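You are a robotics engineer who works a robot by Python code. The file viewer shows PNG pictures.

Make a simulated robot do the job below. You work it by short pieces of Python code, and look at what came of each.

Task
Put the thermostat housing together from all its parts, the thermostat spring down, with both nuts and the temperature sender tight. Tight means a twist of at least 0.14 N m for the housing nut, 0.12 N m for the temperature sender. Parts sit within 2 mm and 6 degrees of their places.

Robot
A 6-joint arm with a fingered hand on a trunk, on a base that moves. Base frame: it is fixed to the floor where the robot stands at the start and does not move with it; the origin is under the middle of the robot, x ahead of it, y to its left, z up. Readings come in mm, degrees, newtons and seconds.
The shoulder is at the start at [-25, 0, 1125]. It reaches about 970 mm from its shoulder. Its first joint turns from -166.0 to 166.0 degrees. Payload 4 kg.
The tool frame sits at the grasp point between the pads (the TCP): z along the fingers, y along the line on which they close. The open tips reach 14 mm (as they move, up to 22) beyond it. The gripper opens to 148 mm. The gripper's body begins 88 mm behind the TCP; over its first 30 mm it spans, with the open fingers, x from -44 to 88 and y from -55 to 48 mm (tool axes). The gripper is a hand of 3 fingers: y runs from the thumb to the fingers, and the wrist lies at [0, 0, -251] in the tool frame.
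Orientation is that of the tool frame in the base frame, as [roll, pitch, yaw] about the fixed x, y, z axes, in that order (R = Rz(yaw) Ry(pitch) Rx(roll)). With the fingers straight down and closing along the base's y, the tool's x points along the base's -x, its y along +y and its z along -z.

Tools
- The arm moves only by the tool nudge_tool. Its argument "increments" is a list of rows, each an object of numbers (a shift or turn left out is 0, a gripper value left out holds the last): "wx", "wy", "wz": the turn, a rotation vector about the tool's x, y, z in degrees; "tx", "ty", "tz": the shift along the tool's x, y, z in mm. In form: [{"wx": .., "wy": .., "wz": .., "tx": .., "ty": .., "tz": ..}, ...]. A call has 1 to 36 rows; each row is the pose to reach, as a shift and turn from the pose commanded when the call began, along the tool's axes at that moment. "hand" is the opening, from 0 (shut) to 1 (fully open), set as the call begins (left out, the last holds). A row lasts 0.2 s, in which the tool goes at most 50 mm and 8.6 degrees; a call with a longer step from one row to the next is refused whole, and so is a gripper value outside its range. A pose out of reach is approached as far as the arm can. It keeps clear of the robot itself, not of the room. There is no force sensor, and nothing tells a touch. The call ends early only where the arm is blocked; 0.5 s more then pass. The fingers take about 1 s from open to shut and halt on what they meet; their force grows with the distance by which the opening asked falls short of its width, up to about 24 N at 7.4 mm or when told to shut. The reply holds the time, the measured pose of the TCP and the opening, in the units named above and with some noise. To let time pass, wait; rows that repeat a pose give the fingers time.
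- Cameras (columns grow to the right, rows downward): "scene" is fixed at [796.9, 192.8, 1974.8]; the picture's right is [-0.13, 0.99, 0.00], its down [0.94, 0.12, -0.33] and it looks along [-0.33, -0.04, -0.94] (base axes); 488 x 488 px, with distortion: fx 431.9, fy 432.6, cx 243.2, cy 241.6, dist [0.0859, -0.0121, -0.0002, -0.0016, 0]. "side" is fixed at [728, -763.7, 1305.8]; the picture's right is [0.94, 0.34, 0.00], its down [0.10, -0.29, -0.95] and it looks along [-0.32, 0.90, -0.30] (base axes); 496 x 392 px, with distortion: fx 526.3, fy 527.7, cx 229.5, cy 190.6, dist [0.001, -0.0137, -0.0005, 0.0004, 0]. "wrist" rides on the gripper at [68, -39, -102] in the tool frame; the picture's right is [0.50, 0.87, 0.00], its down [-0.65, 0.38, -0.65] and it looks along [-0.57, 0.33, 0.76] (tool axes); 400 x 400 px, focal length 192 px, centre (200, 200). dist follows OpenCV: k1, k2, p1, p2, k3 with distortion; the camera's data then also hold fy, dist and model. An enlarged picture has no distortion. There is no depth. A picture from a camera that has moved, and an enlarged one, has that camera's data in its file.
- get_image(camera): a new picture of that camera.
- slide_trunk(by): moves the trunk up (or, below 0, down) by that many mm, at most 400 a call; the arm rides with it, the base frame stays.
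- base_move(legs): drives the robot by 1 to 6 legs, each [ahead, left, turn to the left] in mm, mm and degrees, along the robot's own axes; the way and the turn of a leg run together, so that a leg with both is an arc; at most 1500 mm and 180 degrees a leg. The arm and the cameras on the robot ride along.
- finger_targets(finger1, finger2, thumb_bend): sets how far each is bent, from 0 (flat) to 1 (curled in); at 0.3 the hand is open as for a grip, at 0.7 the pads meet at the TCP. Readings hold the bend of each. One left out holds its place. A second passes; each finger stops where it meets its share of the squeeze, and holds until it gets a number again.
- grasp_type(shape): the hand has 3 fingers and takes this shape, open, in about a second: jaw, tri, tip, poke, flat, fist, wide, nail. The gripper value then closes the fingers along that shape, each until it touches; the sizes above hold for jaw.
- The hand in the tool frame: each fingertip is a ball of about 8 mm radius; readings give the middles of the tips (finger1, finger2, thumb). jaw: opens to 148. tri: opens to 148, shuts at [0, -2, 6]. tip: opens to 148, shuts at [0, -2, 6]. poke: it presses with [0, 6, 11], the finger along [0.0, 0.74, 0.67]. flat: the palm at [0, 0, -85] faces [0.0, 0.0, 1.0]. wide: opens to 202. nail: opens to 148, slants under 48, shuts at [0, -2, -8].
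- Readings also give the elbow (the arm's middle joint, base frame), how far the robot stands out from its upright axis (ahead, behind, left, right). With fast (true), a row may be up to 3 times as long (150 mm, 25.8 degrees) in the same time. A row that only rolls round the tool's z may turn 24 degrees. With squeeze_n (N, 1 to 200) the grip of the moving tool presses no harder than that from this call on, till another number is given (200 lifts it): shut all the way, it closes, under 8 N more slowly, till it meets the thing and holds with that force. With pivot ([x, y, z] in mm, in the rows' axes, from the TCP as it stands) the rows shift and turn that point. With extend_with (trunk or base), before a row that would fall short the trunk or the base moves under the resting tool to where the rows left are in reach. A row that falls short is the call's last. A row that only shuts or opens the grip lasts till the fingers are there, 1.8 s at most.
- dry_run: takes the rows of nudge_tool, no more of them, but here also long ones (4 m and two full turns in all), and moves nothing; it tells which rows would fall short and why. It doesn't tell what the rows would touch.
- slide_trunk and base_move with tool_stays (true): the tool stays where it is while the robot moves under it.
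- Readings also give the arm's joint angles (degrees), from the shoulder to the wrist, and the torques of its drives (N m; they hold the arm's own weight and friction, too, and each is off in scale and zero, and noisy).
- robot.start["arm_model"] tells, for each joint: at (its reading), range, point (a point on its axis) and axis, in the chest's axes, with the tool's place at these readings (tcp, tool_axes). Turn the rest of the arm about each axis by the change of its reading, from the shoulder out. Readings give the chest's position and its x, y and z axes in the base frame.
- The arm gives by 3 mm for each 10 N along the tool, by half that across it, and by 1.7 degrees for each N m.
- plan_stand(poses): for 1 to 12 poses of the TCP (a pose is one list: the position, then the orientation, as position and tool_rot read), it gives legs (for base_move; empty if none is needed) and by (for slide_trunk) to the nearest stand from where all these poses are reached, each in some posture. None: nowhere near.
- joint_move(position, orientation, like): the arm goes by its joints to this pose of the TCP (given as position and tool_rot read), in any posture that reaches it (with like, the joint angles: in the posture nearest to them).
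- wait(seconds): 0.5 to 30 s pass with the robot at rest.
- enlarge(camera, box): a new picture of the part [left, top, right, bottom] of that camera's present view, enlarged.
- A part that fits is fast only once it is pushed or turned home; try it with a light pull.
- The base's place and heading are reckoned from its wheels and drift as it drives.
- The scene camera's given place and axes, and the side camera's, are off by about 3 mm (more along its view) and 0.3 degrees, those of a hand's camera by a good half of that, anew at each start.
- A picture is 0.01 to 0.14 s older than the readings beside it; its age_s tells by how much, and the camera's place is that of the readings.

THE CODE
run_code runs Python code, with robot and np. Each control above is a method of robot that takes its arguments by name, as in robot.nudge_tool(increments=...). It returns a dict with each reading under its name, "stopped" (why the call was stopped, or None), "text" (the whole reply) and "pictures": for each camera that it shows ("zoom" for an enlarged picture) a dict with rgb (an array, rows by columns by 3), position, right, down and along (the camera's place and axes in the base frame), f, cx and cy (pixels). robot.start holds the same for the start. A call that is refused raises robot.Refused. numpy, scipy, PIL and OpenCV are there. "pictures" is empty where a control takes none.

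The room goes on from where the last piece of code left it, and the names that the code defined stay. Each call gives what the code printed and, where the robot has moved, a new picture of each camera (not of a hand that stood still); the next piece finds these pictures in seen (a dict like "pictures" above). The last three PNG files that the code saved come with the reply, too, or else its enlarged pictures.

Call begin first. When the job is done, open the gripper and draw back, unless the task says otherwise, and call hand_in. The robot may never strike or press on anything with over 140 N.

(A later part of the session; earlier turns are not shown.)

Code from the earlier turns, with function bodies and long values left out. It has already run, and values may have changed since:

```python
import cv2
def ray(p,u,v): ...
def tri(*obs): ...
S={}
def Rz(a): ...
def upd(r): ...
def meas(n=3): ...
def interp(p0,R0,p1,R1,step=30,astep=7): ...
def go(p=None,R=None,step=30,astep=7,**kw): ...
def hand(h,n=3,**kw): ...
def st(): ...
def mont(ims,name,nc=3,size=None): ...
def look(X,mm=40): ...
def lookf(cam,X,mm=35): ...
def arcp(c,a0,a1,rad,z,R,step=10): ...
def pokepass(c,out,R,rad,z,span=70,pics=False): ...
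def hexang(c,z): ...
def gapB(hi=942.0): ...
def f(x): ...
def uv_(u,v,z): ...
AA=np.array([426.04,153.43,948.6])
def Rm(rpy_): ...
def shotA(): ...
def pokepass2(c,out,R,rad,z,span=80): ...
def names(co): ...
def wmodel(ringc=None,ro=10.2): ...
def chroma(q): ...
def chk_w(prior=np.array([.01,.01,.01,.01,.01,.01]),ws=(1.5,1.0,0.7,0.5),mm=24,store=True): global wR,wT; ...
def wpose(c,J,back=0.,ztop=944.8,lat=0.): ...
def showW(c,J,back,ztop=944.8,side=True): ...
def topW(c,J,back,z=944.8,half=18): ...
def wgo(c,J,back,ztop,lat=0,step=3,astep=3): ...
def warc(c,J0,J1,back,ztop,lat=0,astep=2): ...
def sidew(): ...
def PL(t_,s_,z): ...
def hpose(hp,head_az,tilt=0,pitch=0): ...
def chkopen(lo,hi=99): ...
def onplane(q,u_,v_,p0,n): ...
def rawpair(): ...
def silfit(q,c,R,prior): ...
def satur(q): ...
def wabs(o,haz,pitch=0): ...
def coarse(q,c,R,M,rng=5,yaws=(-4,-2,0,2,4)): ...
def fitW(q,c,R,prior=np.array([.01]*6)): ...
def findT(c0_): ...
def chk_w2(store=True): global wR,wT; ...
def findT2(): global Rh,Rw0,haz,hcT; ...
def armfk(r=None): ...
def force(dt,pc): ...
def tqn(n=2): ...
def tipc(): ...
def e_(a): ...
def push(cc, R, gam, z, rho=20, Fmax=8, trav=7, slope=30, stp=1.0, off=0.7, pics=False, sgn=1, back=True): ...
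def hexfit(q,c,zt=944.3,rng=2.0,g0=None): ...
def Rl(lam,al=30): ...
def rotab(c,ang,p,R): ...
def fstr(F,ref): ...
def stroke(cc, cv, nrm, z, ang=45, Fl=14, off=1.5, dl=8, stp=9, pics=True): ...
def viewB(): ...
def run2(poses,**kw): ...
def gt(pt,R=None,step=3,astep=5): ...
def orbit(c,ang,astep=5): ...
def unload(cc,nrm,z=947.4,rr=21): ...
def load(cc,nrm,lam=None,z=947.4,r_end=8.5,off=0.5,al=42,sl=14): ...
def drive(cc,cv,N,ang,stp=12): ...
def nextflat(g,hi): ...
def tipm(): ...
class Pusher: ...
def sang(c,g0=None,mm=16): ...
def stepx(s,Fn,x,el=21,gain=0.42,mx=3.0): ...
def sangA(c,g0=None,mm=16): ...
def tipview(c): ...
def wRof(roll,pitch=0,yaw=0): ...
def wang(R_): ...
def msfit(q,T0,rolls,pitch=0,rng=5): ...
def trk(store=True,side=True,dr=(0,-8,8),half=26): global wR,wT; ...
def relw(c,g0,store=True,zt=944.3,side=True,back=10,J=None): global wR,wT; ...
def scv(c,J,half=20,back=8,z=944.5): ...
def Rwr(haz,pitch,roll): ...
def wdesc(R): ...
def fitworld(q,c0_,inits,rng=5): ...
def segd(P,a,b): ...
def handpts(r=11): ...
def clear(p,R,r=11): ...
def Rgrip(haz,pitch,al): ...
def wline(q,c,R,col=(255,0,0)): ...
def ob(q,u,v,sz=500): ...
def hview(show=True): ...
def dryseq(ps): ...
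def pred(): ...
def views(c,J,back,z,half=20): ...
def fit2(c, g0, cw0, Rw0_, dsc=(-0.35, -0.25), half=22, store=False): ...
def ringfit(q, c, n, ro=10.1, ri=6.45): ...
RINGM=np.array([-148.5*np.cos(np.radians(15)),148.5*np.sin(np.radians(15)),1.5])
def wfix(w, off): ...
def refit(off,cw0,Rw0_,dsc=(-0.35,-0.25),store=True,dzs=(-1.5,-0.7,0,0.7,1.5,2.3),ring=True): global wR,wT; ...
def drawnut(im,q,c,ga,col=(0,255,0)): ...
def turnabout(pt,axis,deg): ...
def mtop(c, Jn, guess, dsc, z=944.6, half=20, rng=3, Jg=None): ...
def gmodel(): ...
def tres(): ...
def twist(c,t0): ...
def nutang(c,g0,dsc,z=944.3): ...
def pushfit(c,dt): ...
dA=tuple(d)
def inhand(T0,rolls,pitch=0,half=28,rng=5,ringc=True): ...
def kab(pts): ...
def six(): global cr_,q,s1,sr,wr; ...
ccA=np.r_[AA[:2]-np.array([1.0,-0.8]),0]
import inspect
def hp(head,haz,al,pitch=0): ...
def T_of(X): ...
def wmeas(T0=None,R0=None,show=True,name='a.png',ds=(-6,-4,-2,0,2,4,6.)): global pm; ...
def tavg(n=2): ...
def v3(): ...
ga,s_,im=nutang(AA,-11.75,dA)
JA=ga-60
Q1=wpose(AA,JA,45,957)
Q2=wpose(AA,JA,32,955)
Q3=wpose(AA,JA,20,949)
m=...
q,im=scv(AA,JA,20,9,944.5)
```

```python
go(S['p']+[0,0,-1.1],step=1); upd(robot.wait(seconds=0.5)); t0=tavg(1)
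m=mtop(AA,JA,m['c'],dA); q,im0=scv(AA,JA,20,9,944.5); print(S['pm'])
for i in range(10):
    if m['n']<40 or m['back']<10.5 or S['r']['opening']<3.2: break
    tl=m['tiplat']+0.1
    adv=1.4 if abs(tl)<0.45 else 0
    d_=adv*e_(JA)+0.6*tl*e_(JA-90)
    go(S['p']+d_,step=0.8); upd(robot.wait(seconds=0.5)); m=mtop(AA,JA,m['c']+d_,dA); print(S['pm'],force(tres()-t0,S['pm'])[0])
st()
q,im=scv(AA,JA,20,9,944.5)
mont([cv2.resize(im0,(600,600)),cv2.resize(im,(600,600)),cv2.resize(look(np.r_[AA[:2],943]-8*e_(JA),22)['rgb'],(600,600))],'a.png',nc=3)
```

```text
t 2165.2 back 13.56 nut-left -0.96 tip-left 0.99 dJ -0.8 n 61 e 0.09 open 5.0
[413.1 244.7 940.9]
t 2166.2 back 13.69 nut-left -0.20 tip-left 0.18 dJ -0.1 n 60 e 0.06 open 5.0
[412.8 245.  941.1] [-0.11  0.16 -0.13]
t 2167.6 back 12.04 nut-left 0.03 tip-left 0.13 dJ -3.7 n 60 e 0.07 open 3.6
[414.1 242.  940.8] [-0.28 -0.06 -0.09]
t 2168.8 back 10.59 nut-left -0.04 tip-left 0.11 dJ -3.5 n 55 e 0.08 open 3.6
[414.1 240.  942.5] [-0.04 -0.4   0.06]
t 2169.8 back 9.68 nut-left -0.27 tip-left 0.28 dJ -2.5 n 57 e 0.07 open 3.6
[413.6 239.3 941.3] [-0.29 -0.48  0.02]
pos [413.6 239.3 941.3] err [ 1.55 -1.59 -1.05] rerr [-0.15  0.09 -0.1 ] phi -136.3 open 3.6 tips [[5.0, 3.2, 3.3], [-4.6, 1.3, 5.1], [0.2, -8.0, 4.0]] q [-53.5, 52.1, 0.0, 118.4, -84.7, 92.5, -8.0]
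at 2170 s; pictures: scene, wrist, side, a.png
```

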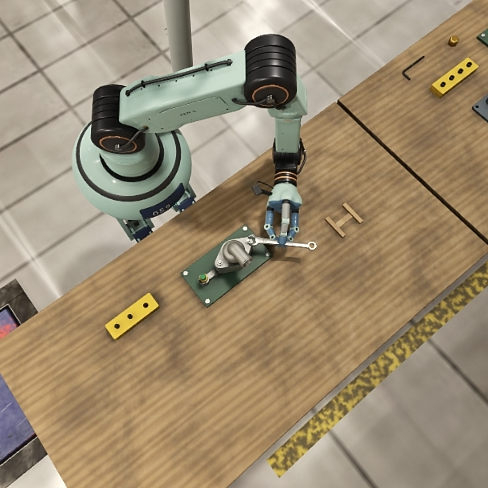

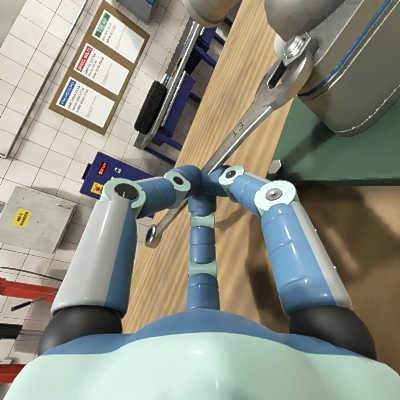

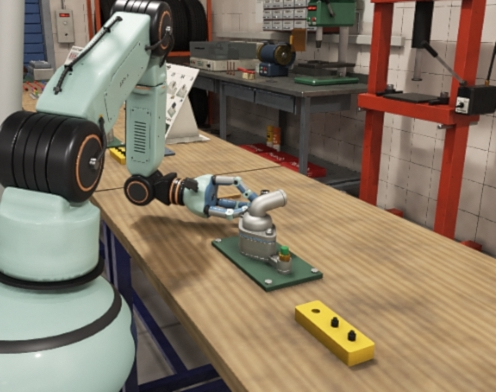

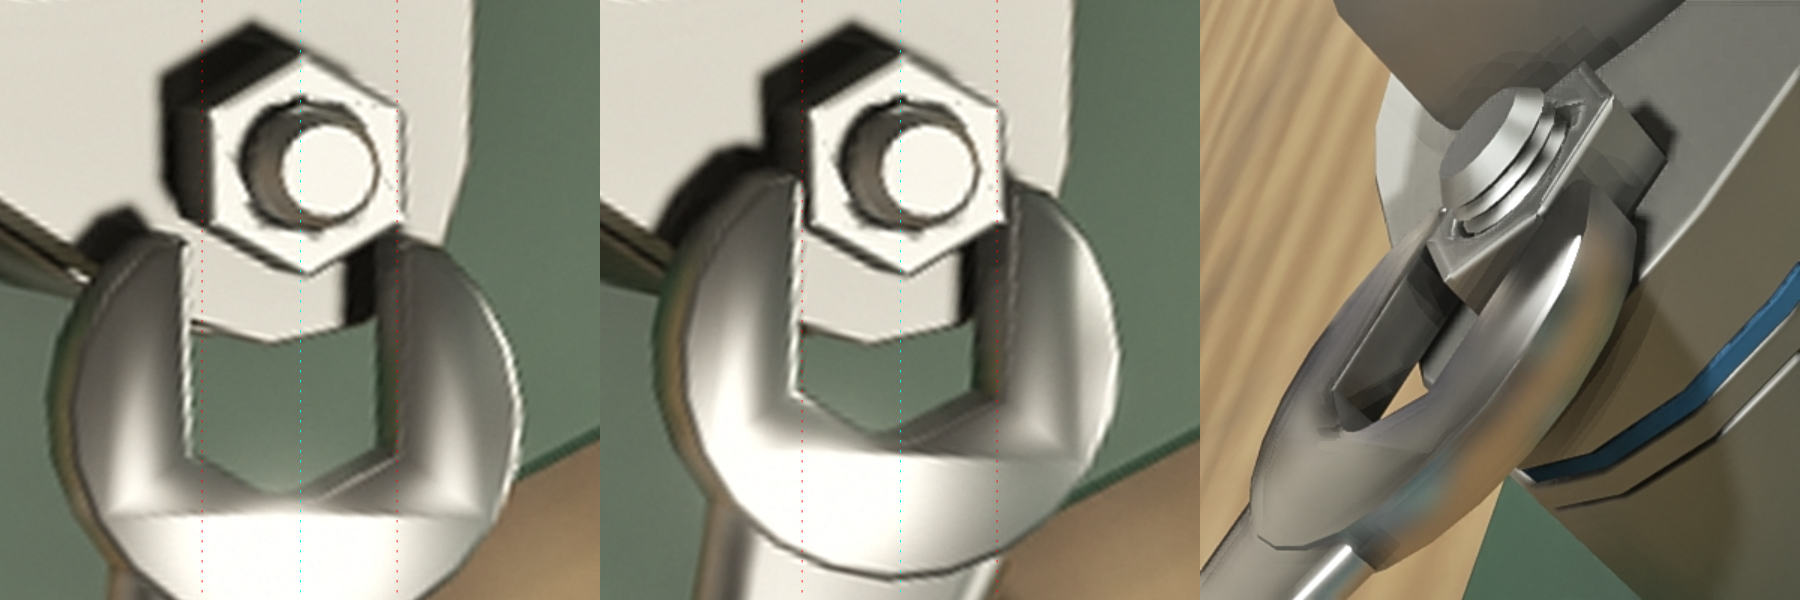

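```python
ccA=AA[:2]-np.array([1.0,-0.8]) if len(np.ravel(ccA))==2 else ccA; print(ccA)
orbit(ccA,1.5,astep=0.5); upd(robot.wait(seconds=0.5)); m=mtop(AA,JA,m['c'],dA,Jg=m['J'])
for i in range(6):
    if m['n']<35 or m['back']<2.6: break
    adv=min(2.8,m['back']-1.6)
    d_=adv*e_(JA)+0.3*m['tiplat']*e_(JA-90)
    go(S['p']+d_,step=1.0); upd(robot.wait(seconds=0.5)); m=mtop(AA,JA,m['c']+d_,dA,Jg=m['J']); F=force(tres()-t0,S['pm'])[0]; print(S['pm'],F,S['r']['fingertips'])
    if np.linalg.norm(F)>2.5: break
q,im=scv(AA,JA,20,5,944.5)
mont([cv2.resize(im,(600,600)),cv2.resize(look(np.r_[AA[:2],943]-5*e_(JA),22)['rgb'],(600,600)),cv2.resize(hview(False)[1],(600,600))],'a.png',nc=3)
```

```text
[425.04 154.23   0.  ]
t 2171.3 back 8.91 nut-left -0.25 tip-left 0.24 dJ -1.3 n 58 e 0.10 open 3.6
t 2172.5 back 6.24 nut-left -0.40 tip-left 0.35 dJ -0.8 n 50 e 0.10 open 3.6
[413.3 234.5 941.2] [-0.15 -0.57  0.06] [[5.0, 3.2, 3.3], [-4.6, 1.3, 5.1], [0.2, -8.0, 4.0]]
t 2173.9 back 3.25 nut-left -0.37 tip-left 0.22 dJ -1.4 n 55 e 0.13 open 3.6
[412.5 233.3 941. ] [ 0.09 -0.59 -0.  ] [[5.0, 3.2, 3.3], [-4.6, 1.3, 5.1], [0.2, -8.0, 4.0]]
t 2175.0 back 2.36 nut-left -0.49 tip-left 0.48 dJ -0.1 n 58 e 0.11 open 3.6
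[412.9 231.8 940.6] [ 0.19 -0.16 -0.03] [[5.0, 3.2, 3.3], [-4.6, 1.3, 5.1], [0.2, -8.0, 4.0]]
at 2175 s; pictures: scene, wrist, side, a.png
```

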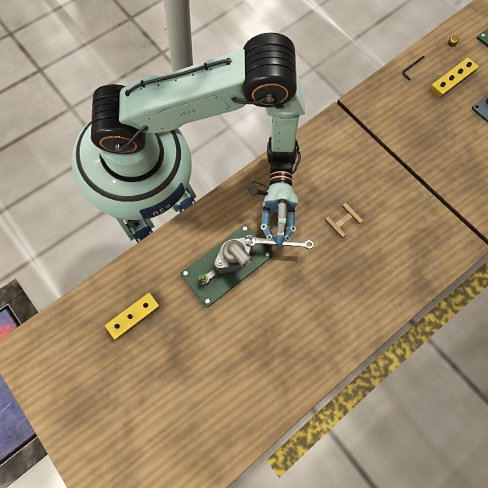

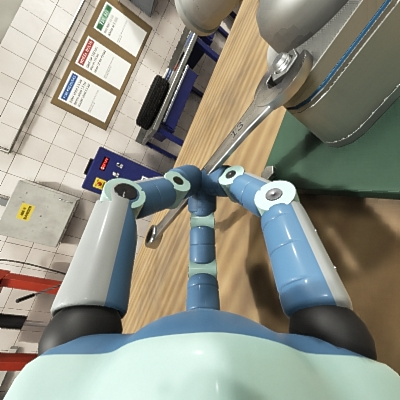

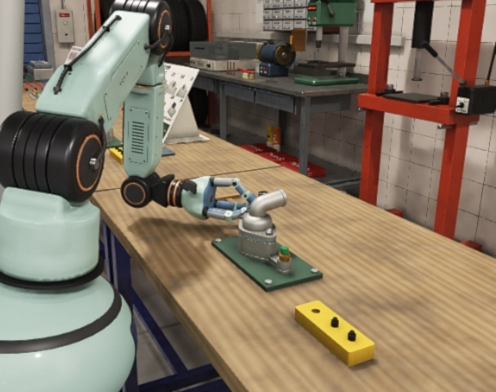

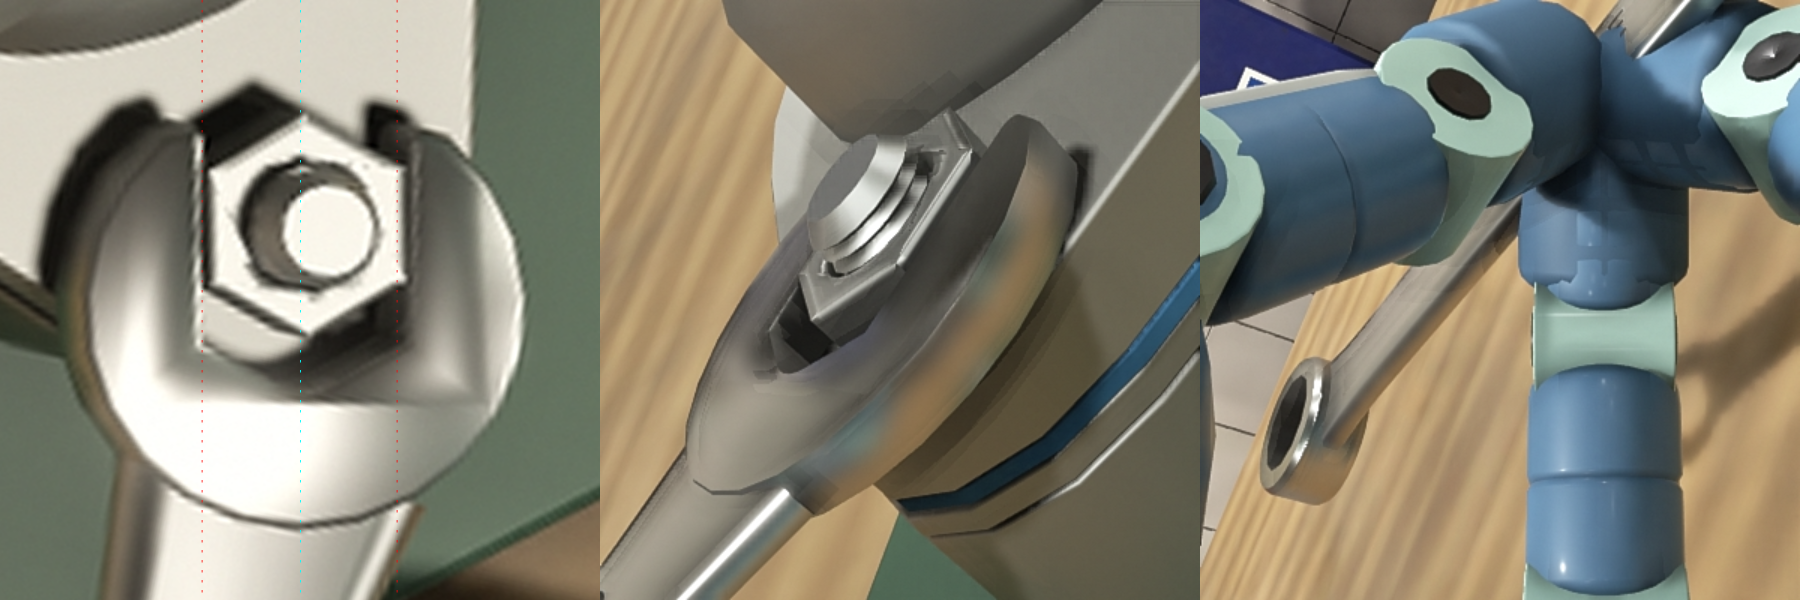

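```python
go(S['p']+0.6*e_(JA),step=0.6)
orbit(ccA,-2.5,astep=1.25); t0=tavg(2); cumA=2.5; gA=ga
gA,s_,im=nutang(AA,gA,dA); print('start',gA,s_)
def strokeA(n,step=3.5,lim=0.3):
    global cumA,gA
    ims=[]
    for i in range(n):
        orbit(ccA,-step,astep=1.8); cumA+=step
        x,T,res=pushfit(AA,tavg(1)-t0)
        g,s_,im=nutang(AA,gA-step*0.6,dA); ims.append(im)
        print('hand %.1f nut %.1f (d %.1f, s %.0f) T %.2f F'%(cumA,g,g-gA,s_,T),x,'open',S['r']['opening'],'q6',S['r']['joint angles'][5]); gA=g
        if abs(T)>lim or S['r']['opening']<1.5: break
    return ims
ims=strokeA(5)
mont(ims+[cv2.resize(hview()[1],ims[0].shape[1::-1])],'a.png',nc=3,size=450)
```

```text
start -13.75 434.2564377042558
hand 6.0 nut -14.8 (d -1.1, s 437) T -0.10 F [-1.29  0.18 -0.42] open 4.2 q6 92.6
hand 9.5 nut -16.2 (d -1.3, s 441) T 0.02 F [ 0.26  0.82 -0.74] open 4.2 q6 93.2
hand 13.0 nut -13.8 (d 2.4, s 445) T -0.21 F [-2.72 -0.32 -0.67] open 3.7 q6 93.8
hand 16.5 nut -15.4 (d -1.6, s 445) T -0.19 F [-2.42 -0.09 -0.59] open 0.3 q6 94.8
t 2183 0.3 [[4.7, 2.4, 4.5], [-3.7, 2.0, 5.7], [0.0, -5.9, 5.3]]
at 2183 s; pictures: scene, wrist, side, a.png
```

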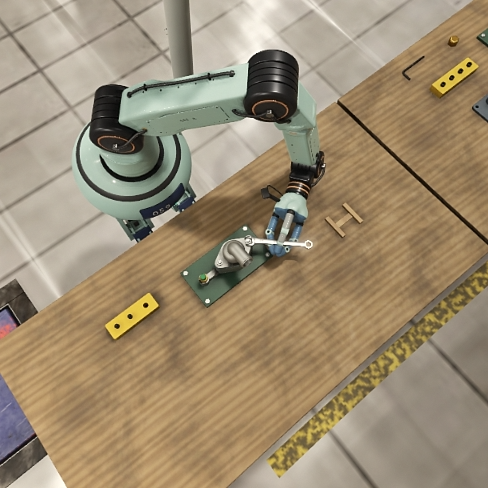

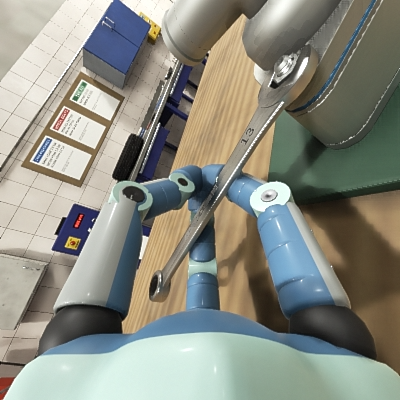

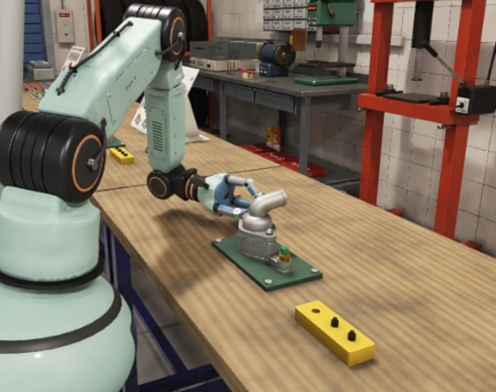

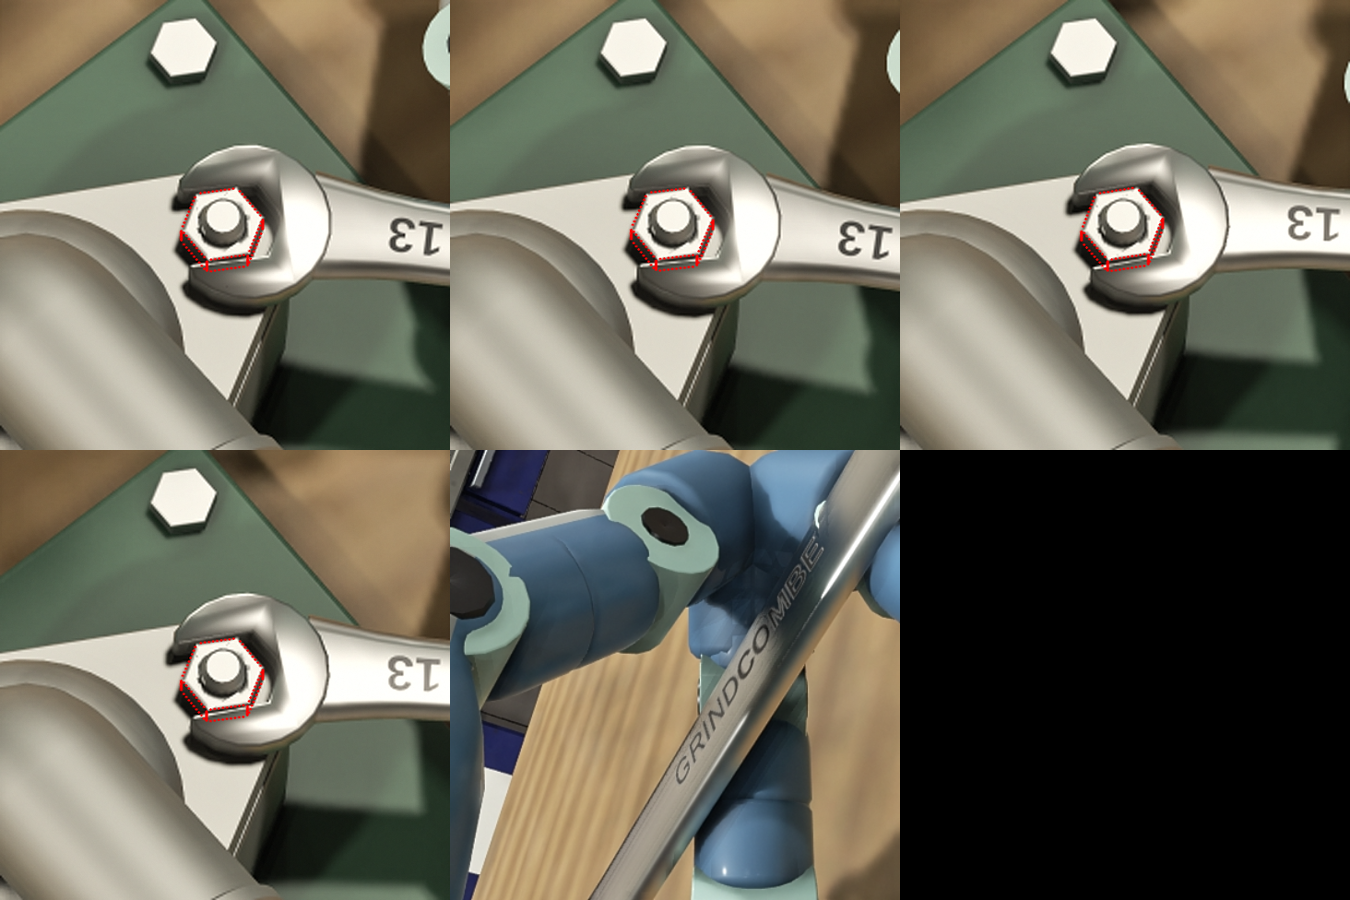

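```python
pm,_=meas(2); st()
hc=np.r_[AA[:2],944]-4*e_(JA); Jn=JA-2
rc=hc+Rz(Jn)@RINGM; gc=hc+Rz(Jn)@RINGM*0.5
qw=look(hc,22); qc=lookf('scene',hc,22); rs=lookf('side',rc,35); rw=look(rc,35); rsc=lookf('scene',rc,35)
mont([qw,qc,look(gc,35),rs,rw,rsc,lookf('side',gc,45),lookf('scene',gc,45)],'a.png',nc=3,size=500)
```

```text
pos [437.1 231.3 941.2] err [ 2.18 -2.14 -1.15] rerr [ 0.09  0.18 -0.  ] phi -153.5 open 0.3 tips [[4.7, 2.4, 4.5], [-3.7, 2.0, 5.7], [0.0, -5.9, 5.3]] q [-49.1, 53.5, 0.0, 108.6, -74.9, 94.8, -14.4]
at 2184 s; pictures: scene, wrist, side, a.png
```

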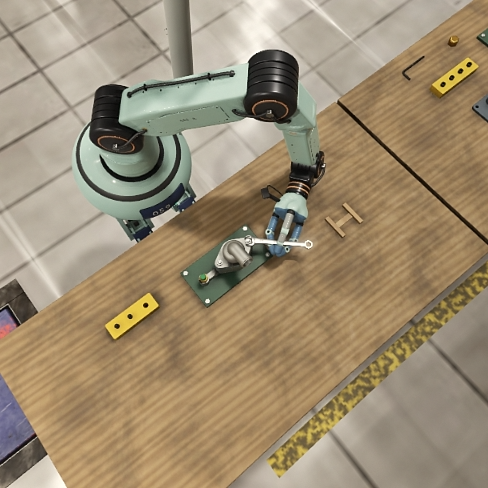

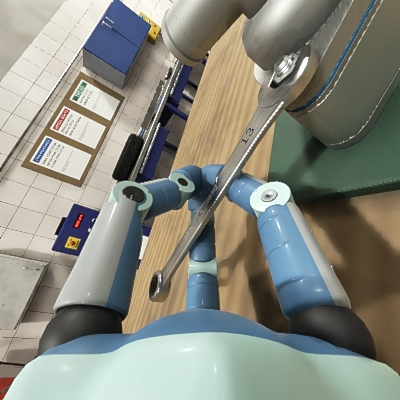

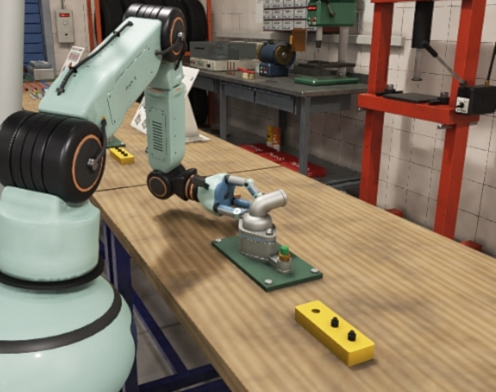

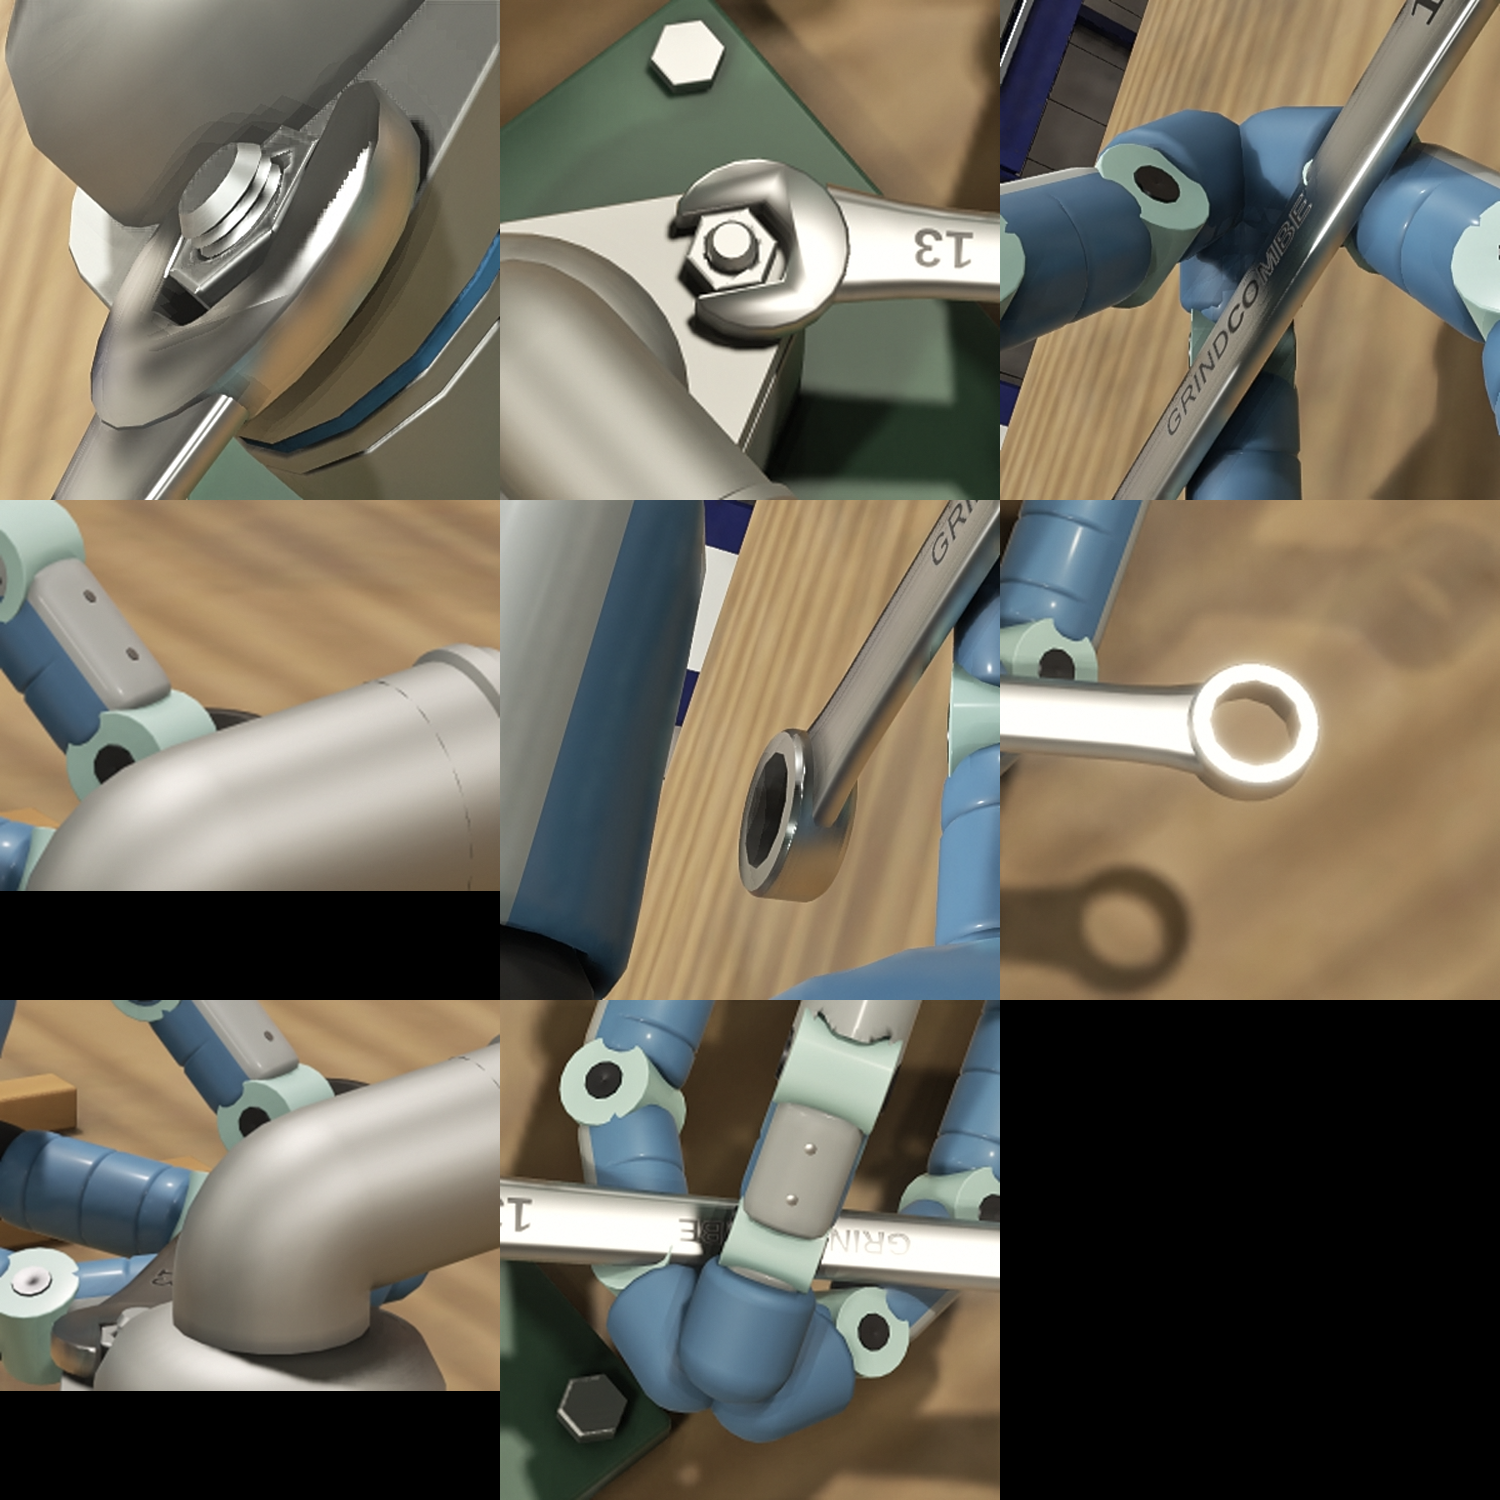

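```python
def wstate(Jg,zr=None,show=True):
    # head from above (plane of nut top), ring by scene+wrist
    m=mtop(AA,Jg,np.r_[AA[:2],944.6]-5*e_(Jg),dA,Jg=Jg)
    r0=m['c']+Rz(m['J'])@RINGM
    if zr is not None: r0[2]=zr
    rsc=dict(lookf('scene',r0,35)); rsc['position']=np.array(rsc['position'])-np.r_[dA,0]
    us,i1=ringfit(rsc,r0,np.array([0,0,1.]),10.1,7.0); rw=look(r0,35); best=None
    o_,d_=ray(rsc,*us); r1=o_+d_*((r0-o_)@d_)
    uw,i2=ringfit(rw,r1,np.array([0,0,1.]),10.1,7.0); rt=tri((rsc,*us),(rw,*uw))
    print('ring',rt,'len %.1f'%np.linalg.norm(rt[0]-m['c']),'J %.1f'%m['J'],'T head',S['R'].T@(m['c']-S['pm']),'T ring',S['R'].T@(rt[0]-S['pm']))
    return m,rt[0],[m['im'],i1,i2]
ra=tri(ob(rw,267,310),ob(rsc,255,223)); print(ra,T_of(ra[0]))
m,rp,ims=wstate(JA,ra[0][2])
mont(ims,'a.png',nc=3,size=500)
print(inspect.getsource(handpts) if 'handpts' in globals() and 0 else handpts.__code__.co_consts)
```

```text
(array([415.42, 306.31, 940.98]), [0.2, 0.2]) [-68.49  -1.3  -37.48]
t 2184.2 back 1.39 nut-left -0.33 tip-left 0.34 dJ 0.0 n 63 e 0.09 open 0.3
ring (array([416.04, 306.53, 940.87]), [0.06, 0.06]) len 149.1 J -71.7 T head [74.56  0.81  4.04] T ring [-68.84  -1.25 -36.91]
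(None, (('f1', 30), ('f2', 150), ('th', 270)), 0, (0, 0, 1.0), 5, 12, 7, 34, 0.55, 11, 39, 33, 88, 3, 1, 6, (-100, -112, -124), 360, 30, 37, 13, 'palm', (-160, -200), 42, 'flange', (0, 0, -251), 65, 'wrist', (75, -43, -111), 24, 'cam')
at 2184 s; pictures: a.png
```

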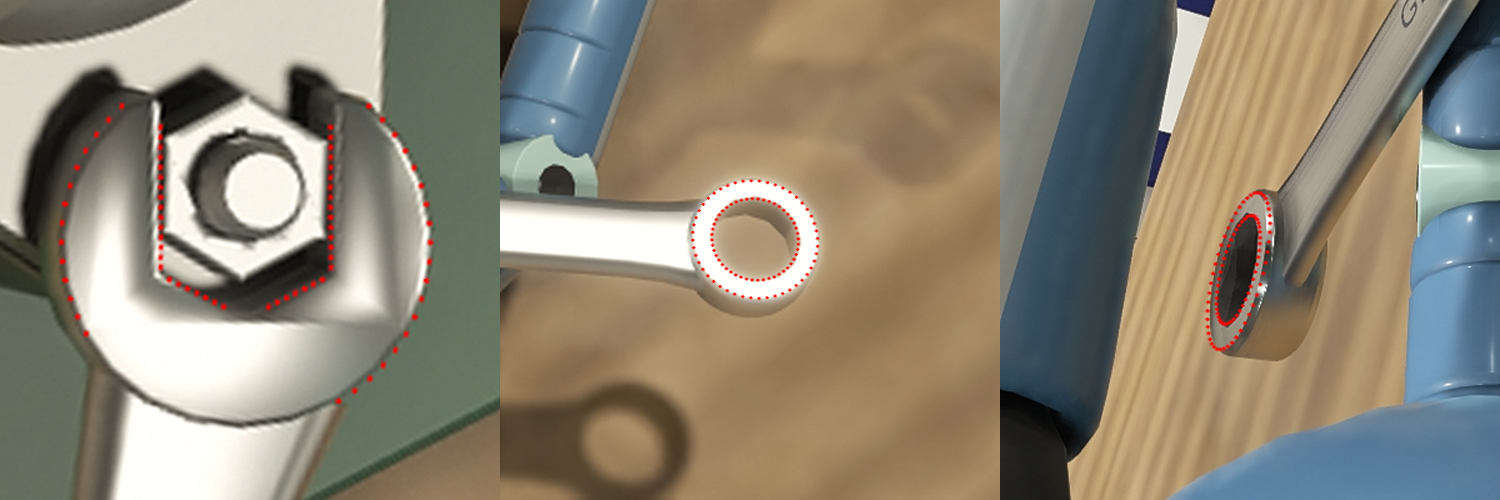

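```python
def cradle(ims):
    global m,rp
    upd(robot.wait(seconds=0.5)); m,rp,i_=wstate(m['J'],rp[2]); print('   tips',S['r']['fingertips'],S['pm'])
    ims+=[i_[0],look(S['pm']+S['R']@np.array([0,0,-5.]),35)['rgb'],lookf('scene',S['pm']+S['R']@np.array([0,0,-5.]),40)['rgb']]
ims=[]
go(S['p']+[0,0,1.2],step=0.6); hand(9/148,n=3); cradle(ims)
orbit(ccA,3.0,astep=1.0); cradle(ims)
mont(ims,'a.png',nc=3,size=500)
```

```text
t 2186.8 back 1.88 nut-left -0.15 tip-left 0.12 dJ -0.3 n 68 e 0.15 open 8.1
ring (array([416.52, 306.54, 936.19]), [0.09, 0.09]) len 148.9 J -72.0 T head [74.51  1.85  3.5 ] T ring [-68.94   4.4  -36.28]
   tips [[11.2, 7.7, 6.1], [-10.3, 6.3, 6.2], [0.8, -11.7, 6.2]] [437.4 231.6 942.2]
t 2188.4 back 1.85 nut-left -0.19 tip-left 0.28 dJ 0.7 n 62 e 0.11 open 8.1
ring (array([415.9 , 306.3 , 937.88]), [0.38, 0.38]) len 148.6 J -71.3 T head [74.62  2.92  4.14] T ring [-70.31   3.21 -28.8 ]
   tips [[11.2, 7.7, 6.1], [-10.3, 6.3, 6.2], [0.8, -11.7, 6.2]] [433.  232.4 943.3]
at 2188 s; pictures: scene, wrist, side, a.png
```

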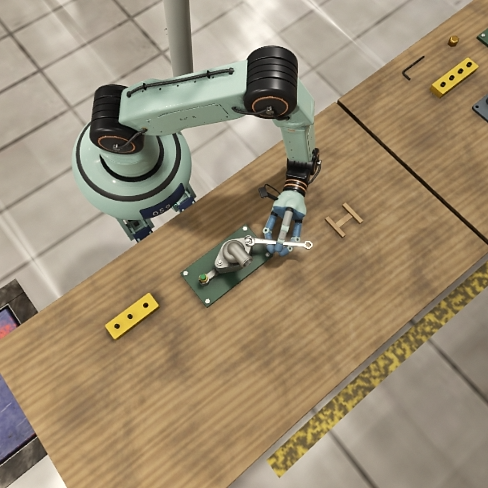

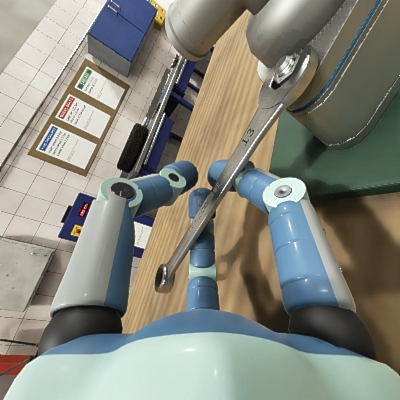

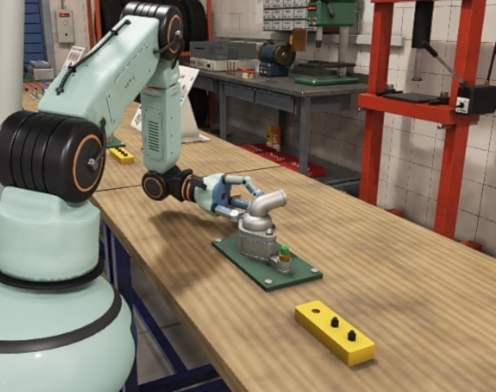

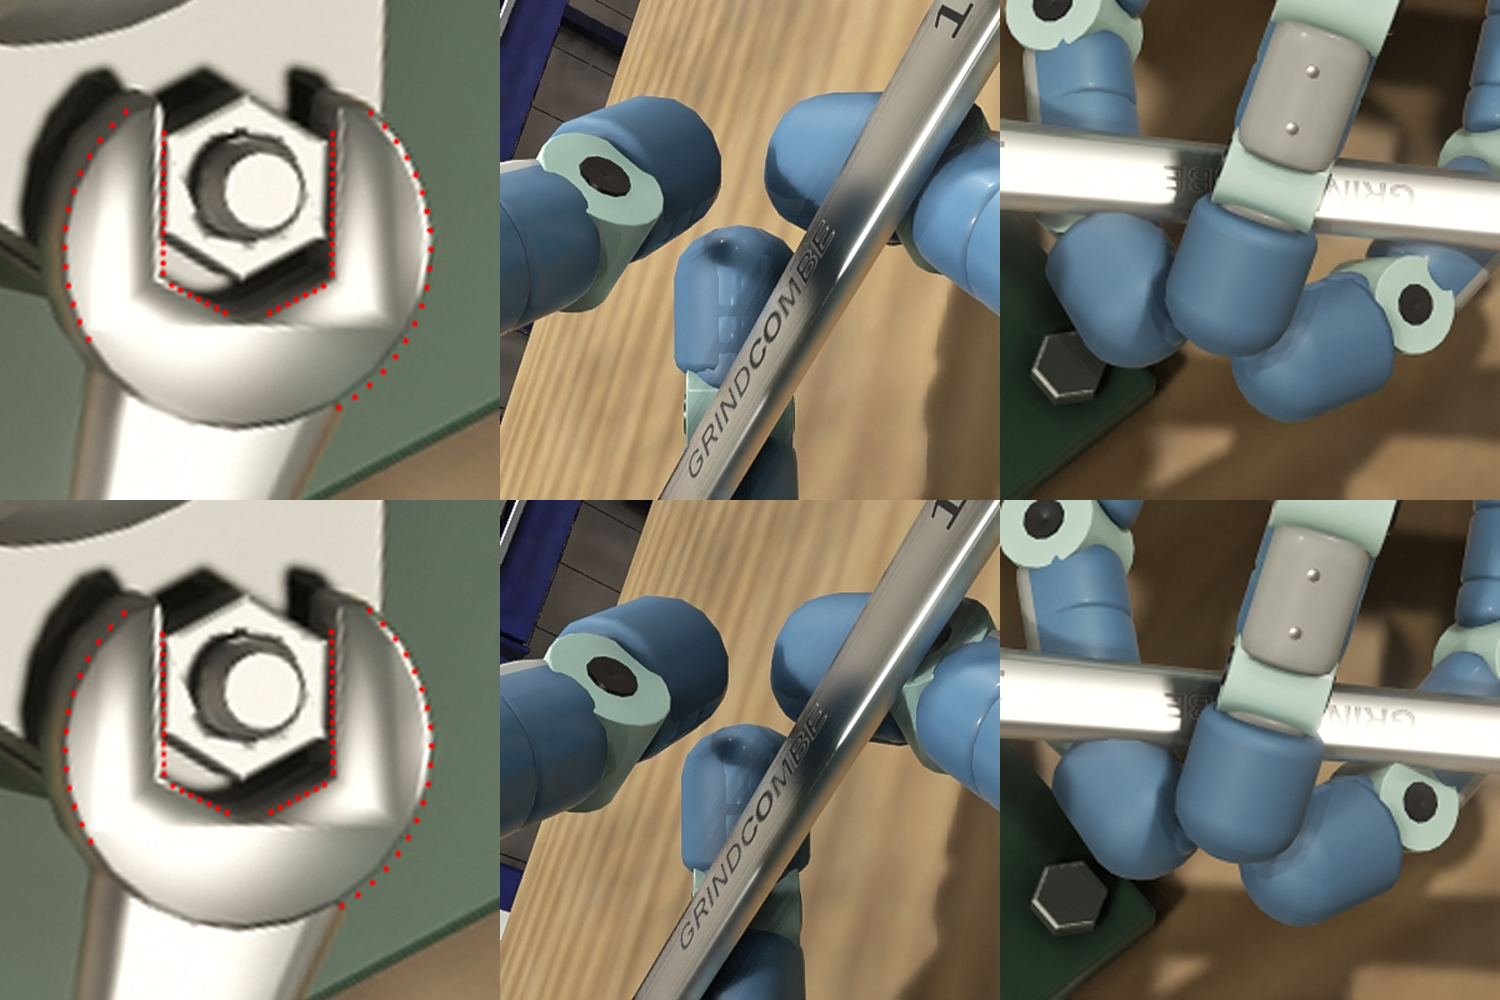

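```python
ims=[]
orbit(ccA,3.0,astep=1.0); cradle(ims)
hand(13/148,n=3); orbit(ccA,3.0,astep=1.0); cradle(ims)
mont(ims,'a.png',nc=3,size=500)
```

```text
t 2189.9 back 1.64 nut-left -0.26 tip-left 0.37 dJ 0.8 n 57 e 0.13 open 8.2
ring (array([415.24, 306.21, 942.52]), [0.44, 0.44]) len 148.6 J -70.5 T head [74.39  3.08  3.09] T ring [-71.8   -1.83 -23.32]
   tips [[11.0, 5.8, 4.4], [-10.3, 6.3, 6.2], [0.8, -11.7, 6.2]] [430.2 232.2 943.4]
t 2192.4 back 1.92 nut-left -0.24 tip-left 0.16 dJ -0.6 n 64 e 0.12 open 12.0
ring (array([414.28, 306.59, 939.2 ]), [0.06, 0.06]) len 148.9 J -71.0 T head [74.48  3.86  4.99] T ring [-73.14   1.7  -14.41]
   tips [[12.7, 8.0, 6.3], [-12.1, 6.4, 6.1], [0.1, -14.0, 6.8]] [424.4 232.9 944.3]
at 2192 s; pictures: scene, wrist, side, a.png
```

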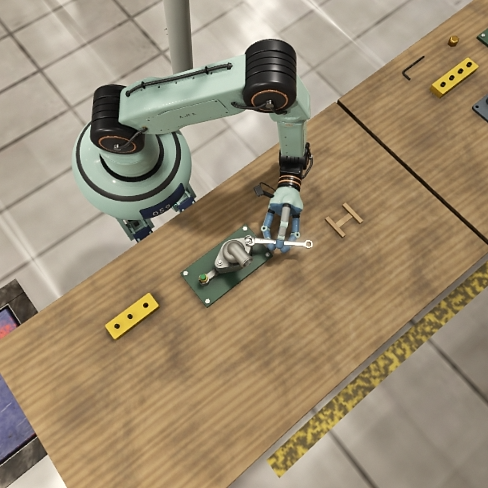

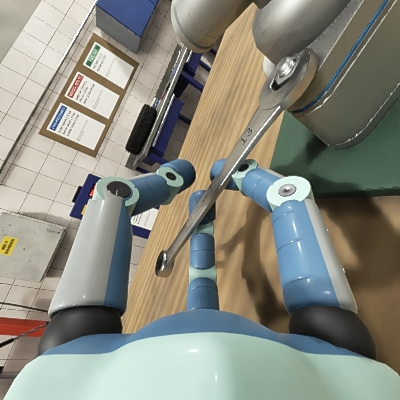

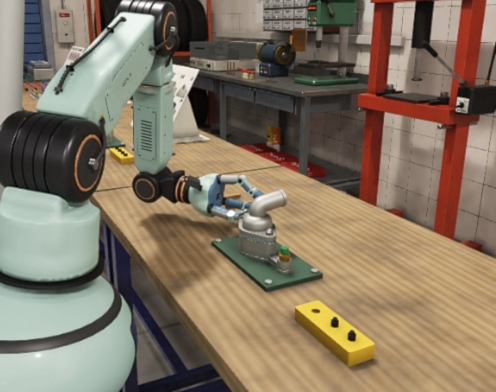

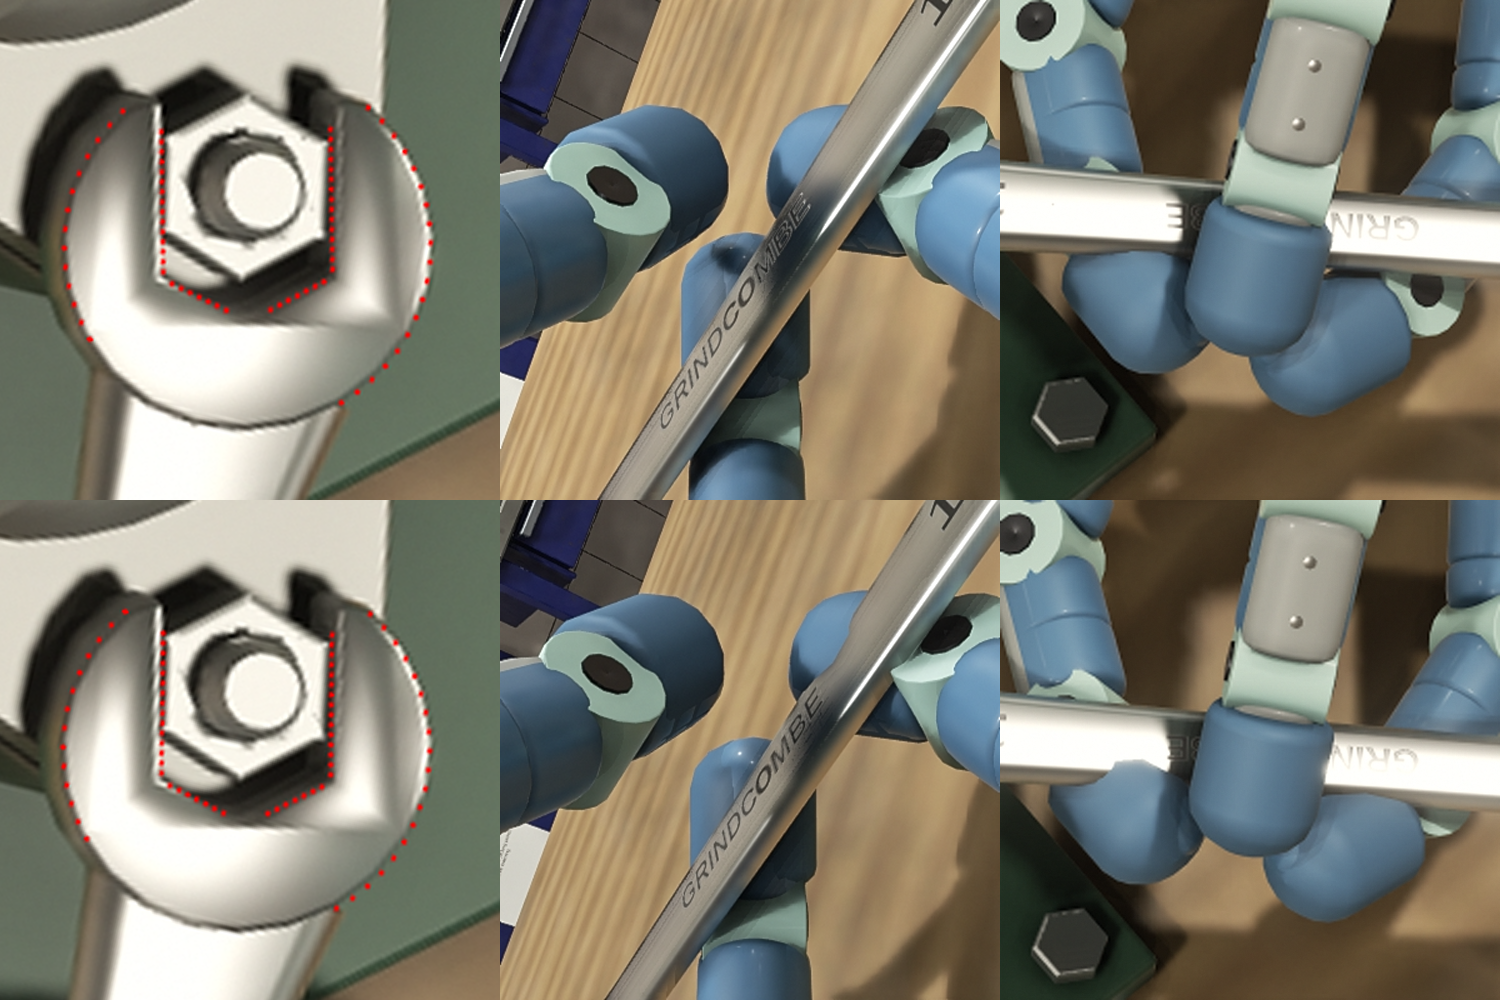

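```python
ims=[]
t1=tavg(1)
hand(17/148,n=3); orbit(ccA,3.5,astep=0.9); cradle(ims); print(pushfit(AA,tres()-t1)[:2],nutang(AA,-13,dA)[:2])
orbit(ccA,2.5,astep=0.9); cradle(ims); print(pushfit(AA,tres()-t1)[:2],nutang(AA,-13,dA)[:2])
mont(ims,'a.png',nc=3,size=500)
```

```text
t 2195.8 back 1.84 nut-left -0.20 tip-left 0.17 dJ -0.3 n 60 e 0.11 open 15.8
ring (array([413.69, 306.96, 942.29]), [0.18, 0.18]) len 149.3 J -71.3 T head [73.68  2.71  4.86] T ring [-75.09  -3.19  -6.33]
   tips [[13.8, 7.6, 5.5], [-14.5, 9.4, 6.7], [0.0, -16.4, 5.1]] [419.9 231.8 943.2]
(array([0.03, 0.09, 0.14]), np.float64(0.002236095044976653)) (np.float64(-13.5), np.float64(442.49112660138866))
t 2197.3 back 1.78 nut-left -0.24 tip-left 0.26 dJ 0.2 n 54 e 0.11 open 16.1
ring (array([414.89, 307.07, 946.83]), [0.38, 0.38]) len 149.4 J -71.1 T head [75.67  2.97  4.31] T ring [-73.26  -8.01   0.46]
   tips [[13.8, 7.6, 5.5], [-14.0, 8.0, 6.3], [0.0, -16.4, 5.1]] [417.2 233.5 943.3]
(array([0.7 , 0.21, 0.05]), np.float64(0.056634226238055)) (np.float64(-13.75), np.float64(432.66196159291655))
at 2197 s; pictures: scene, wrist, side, a.png
```

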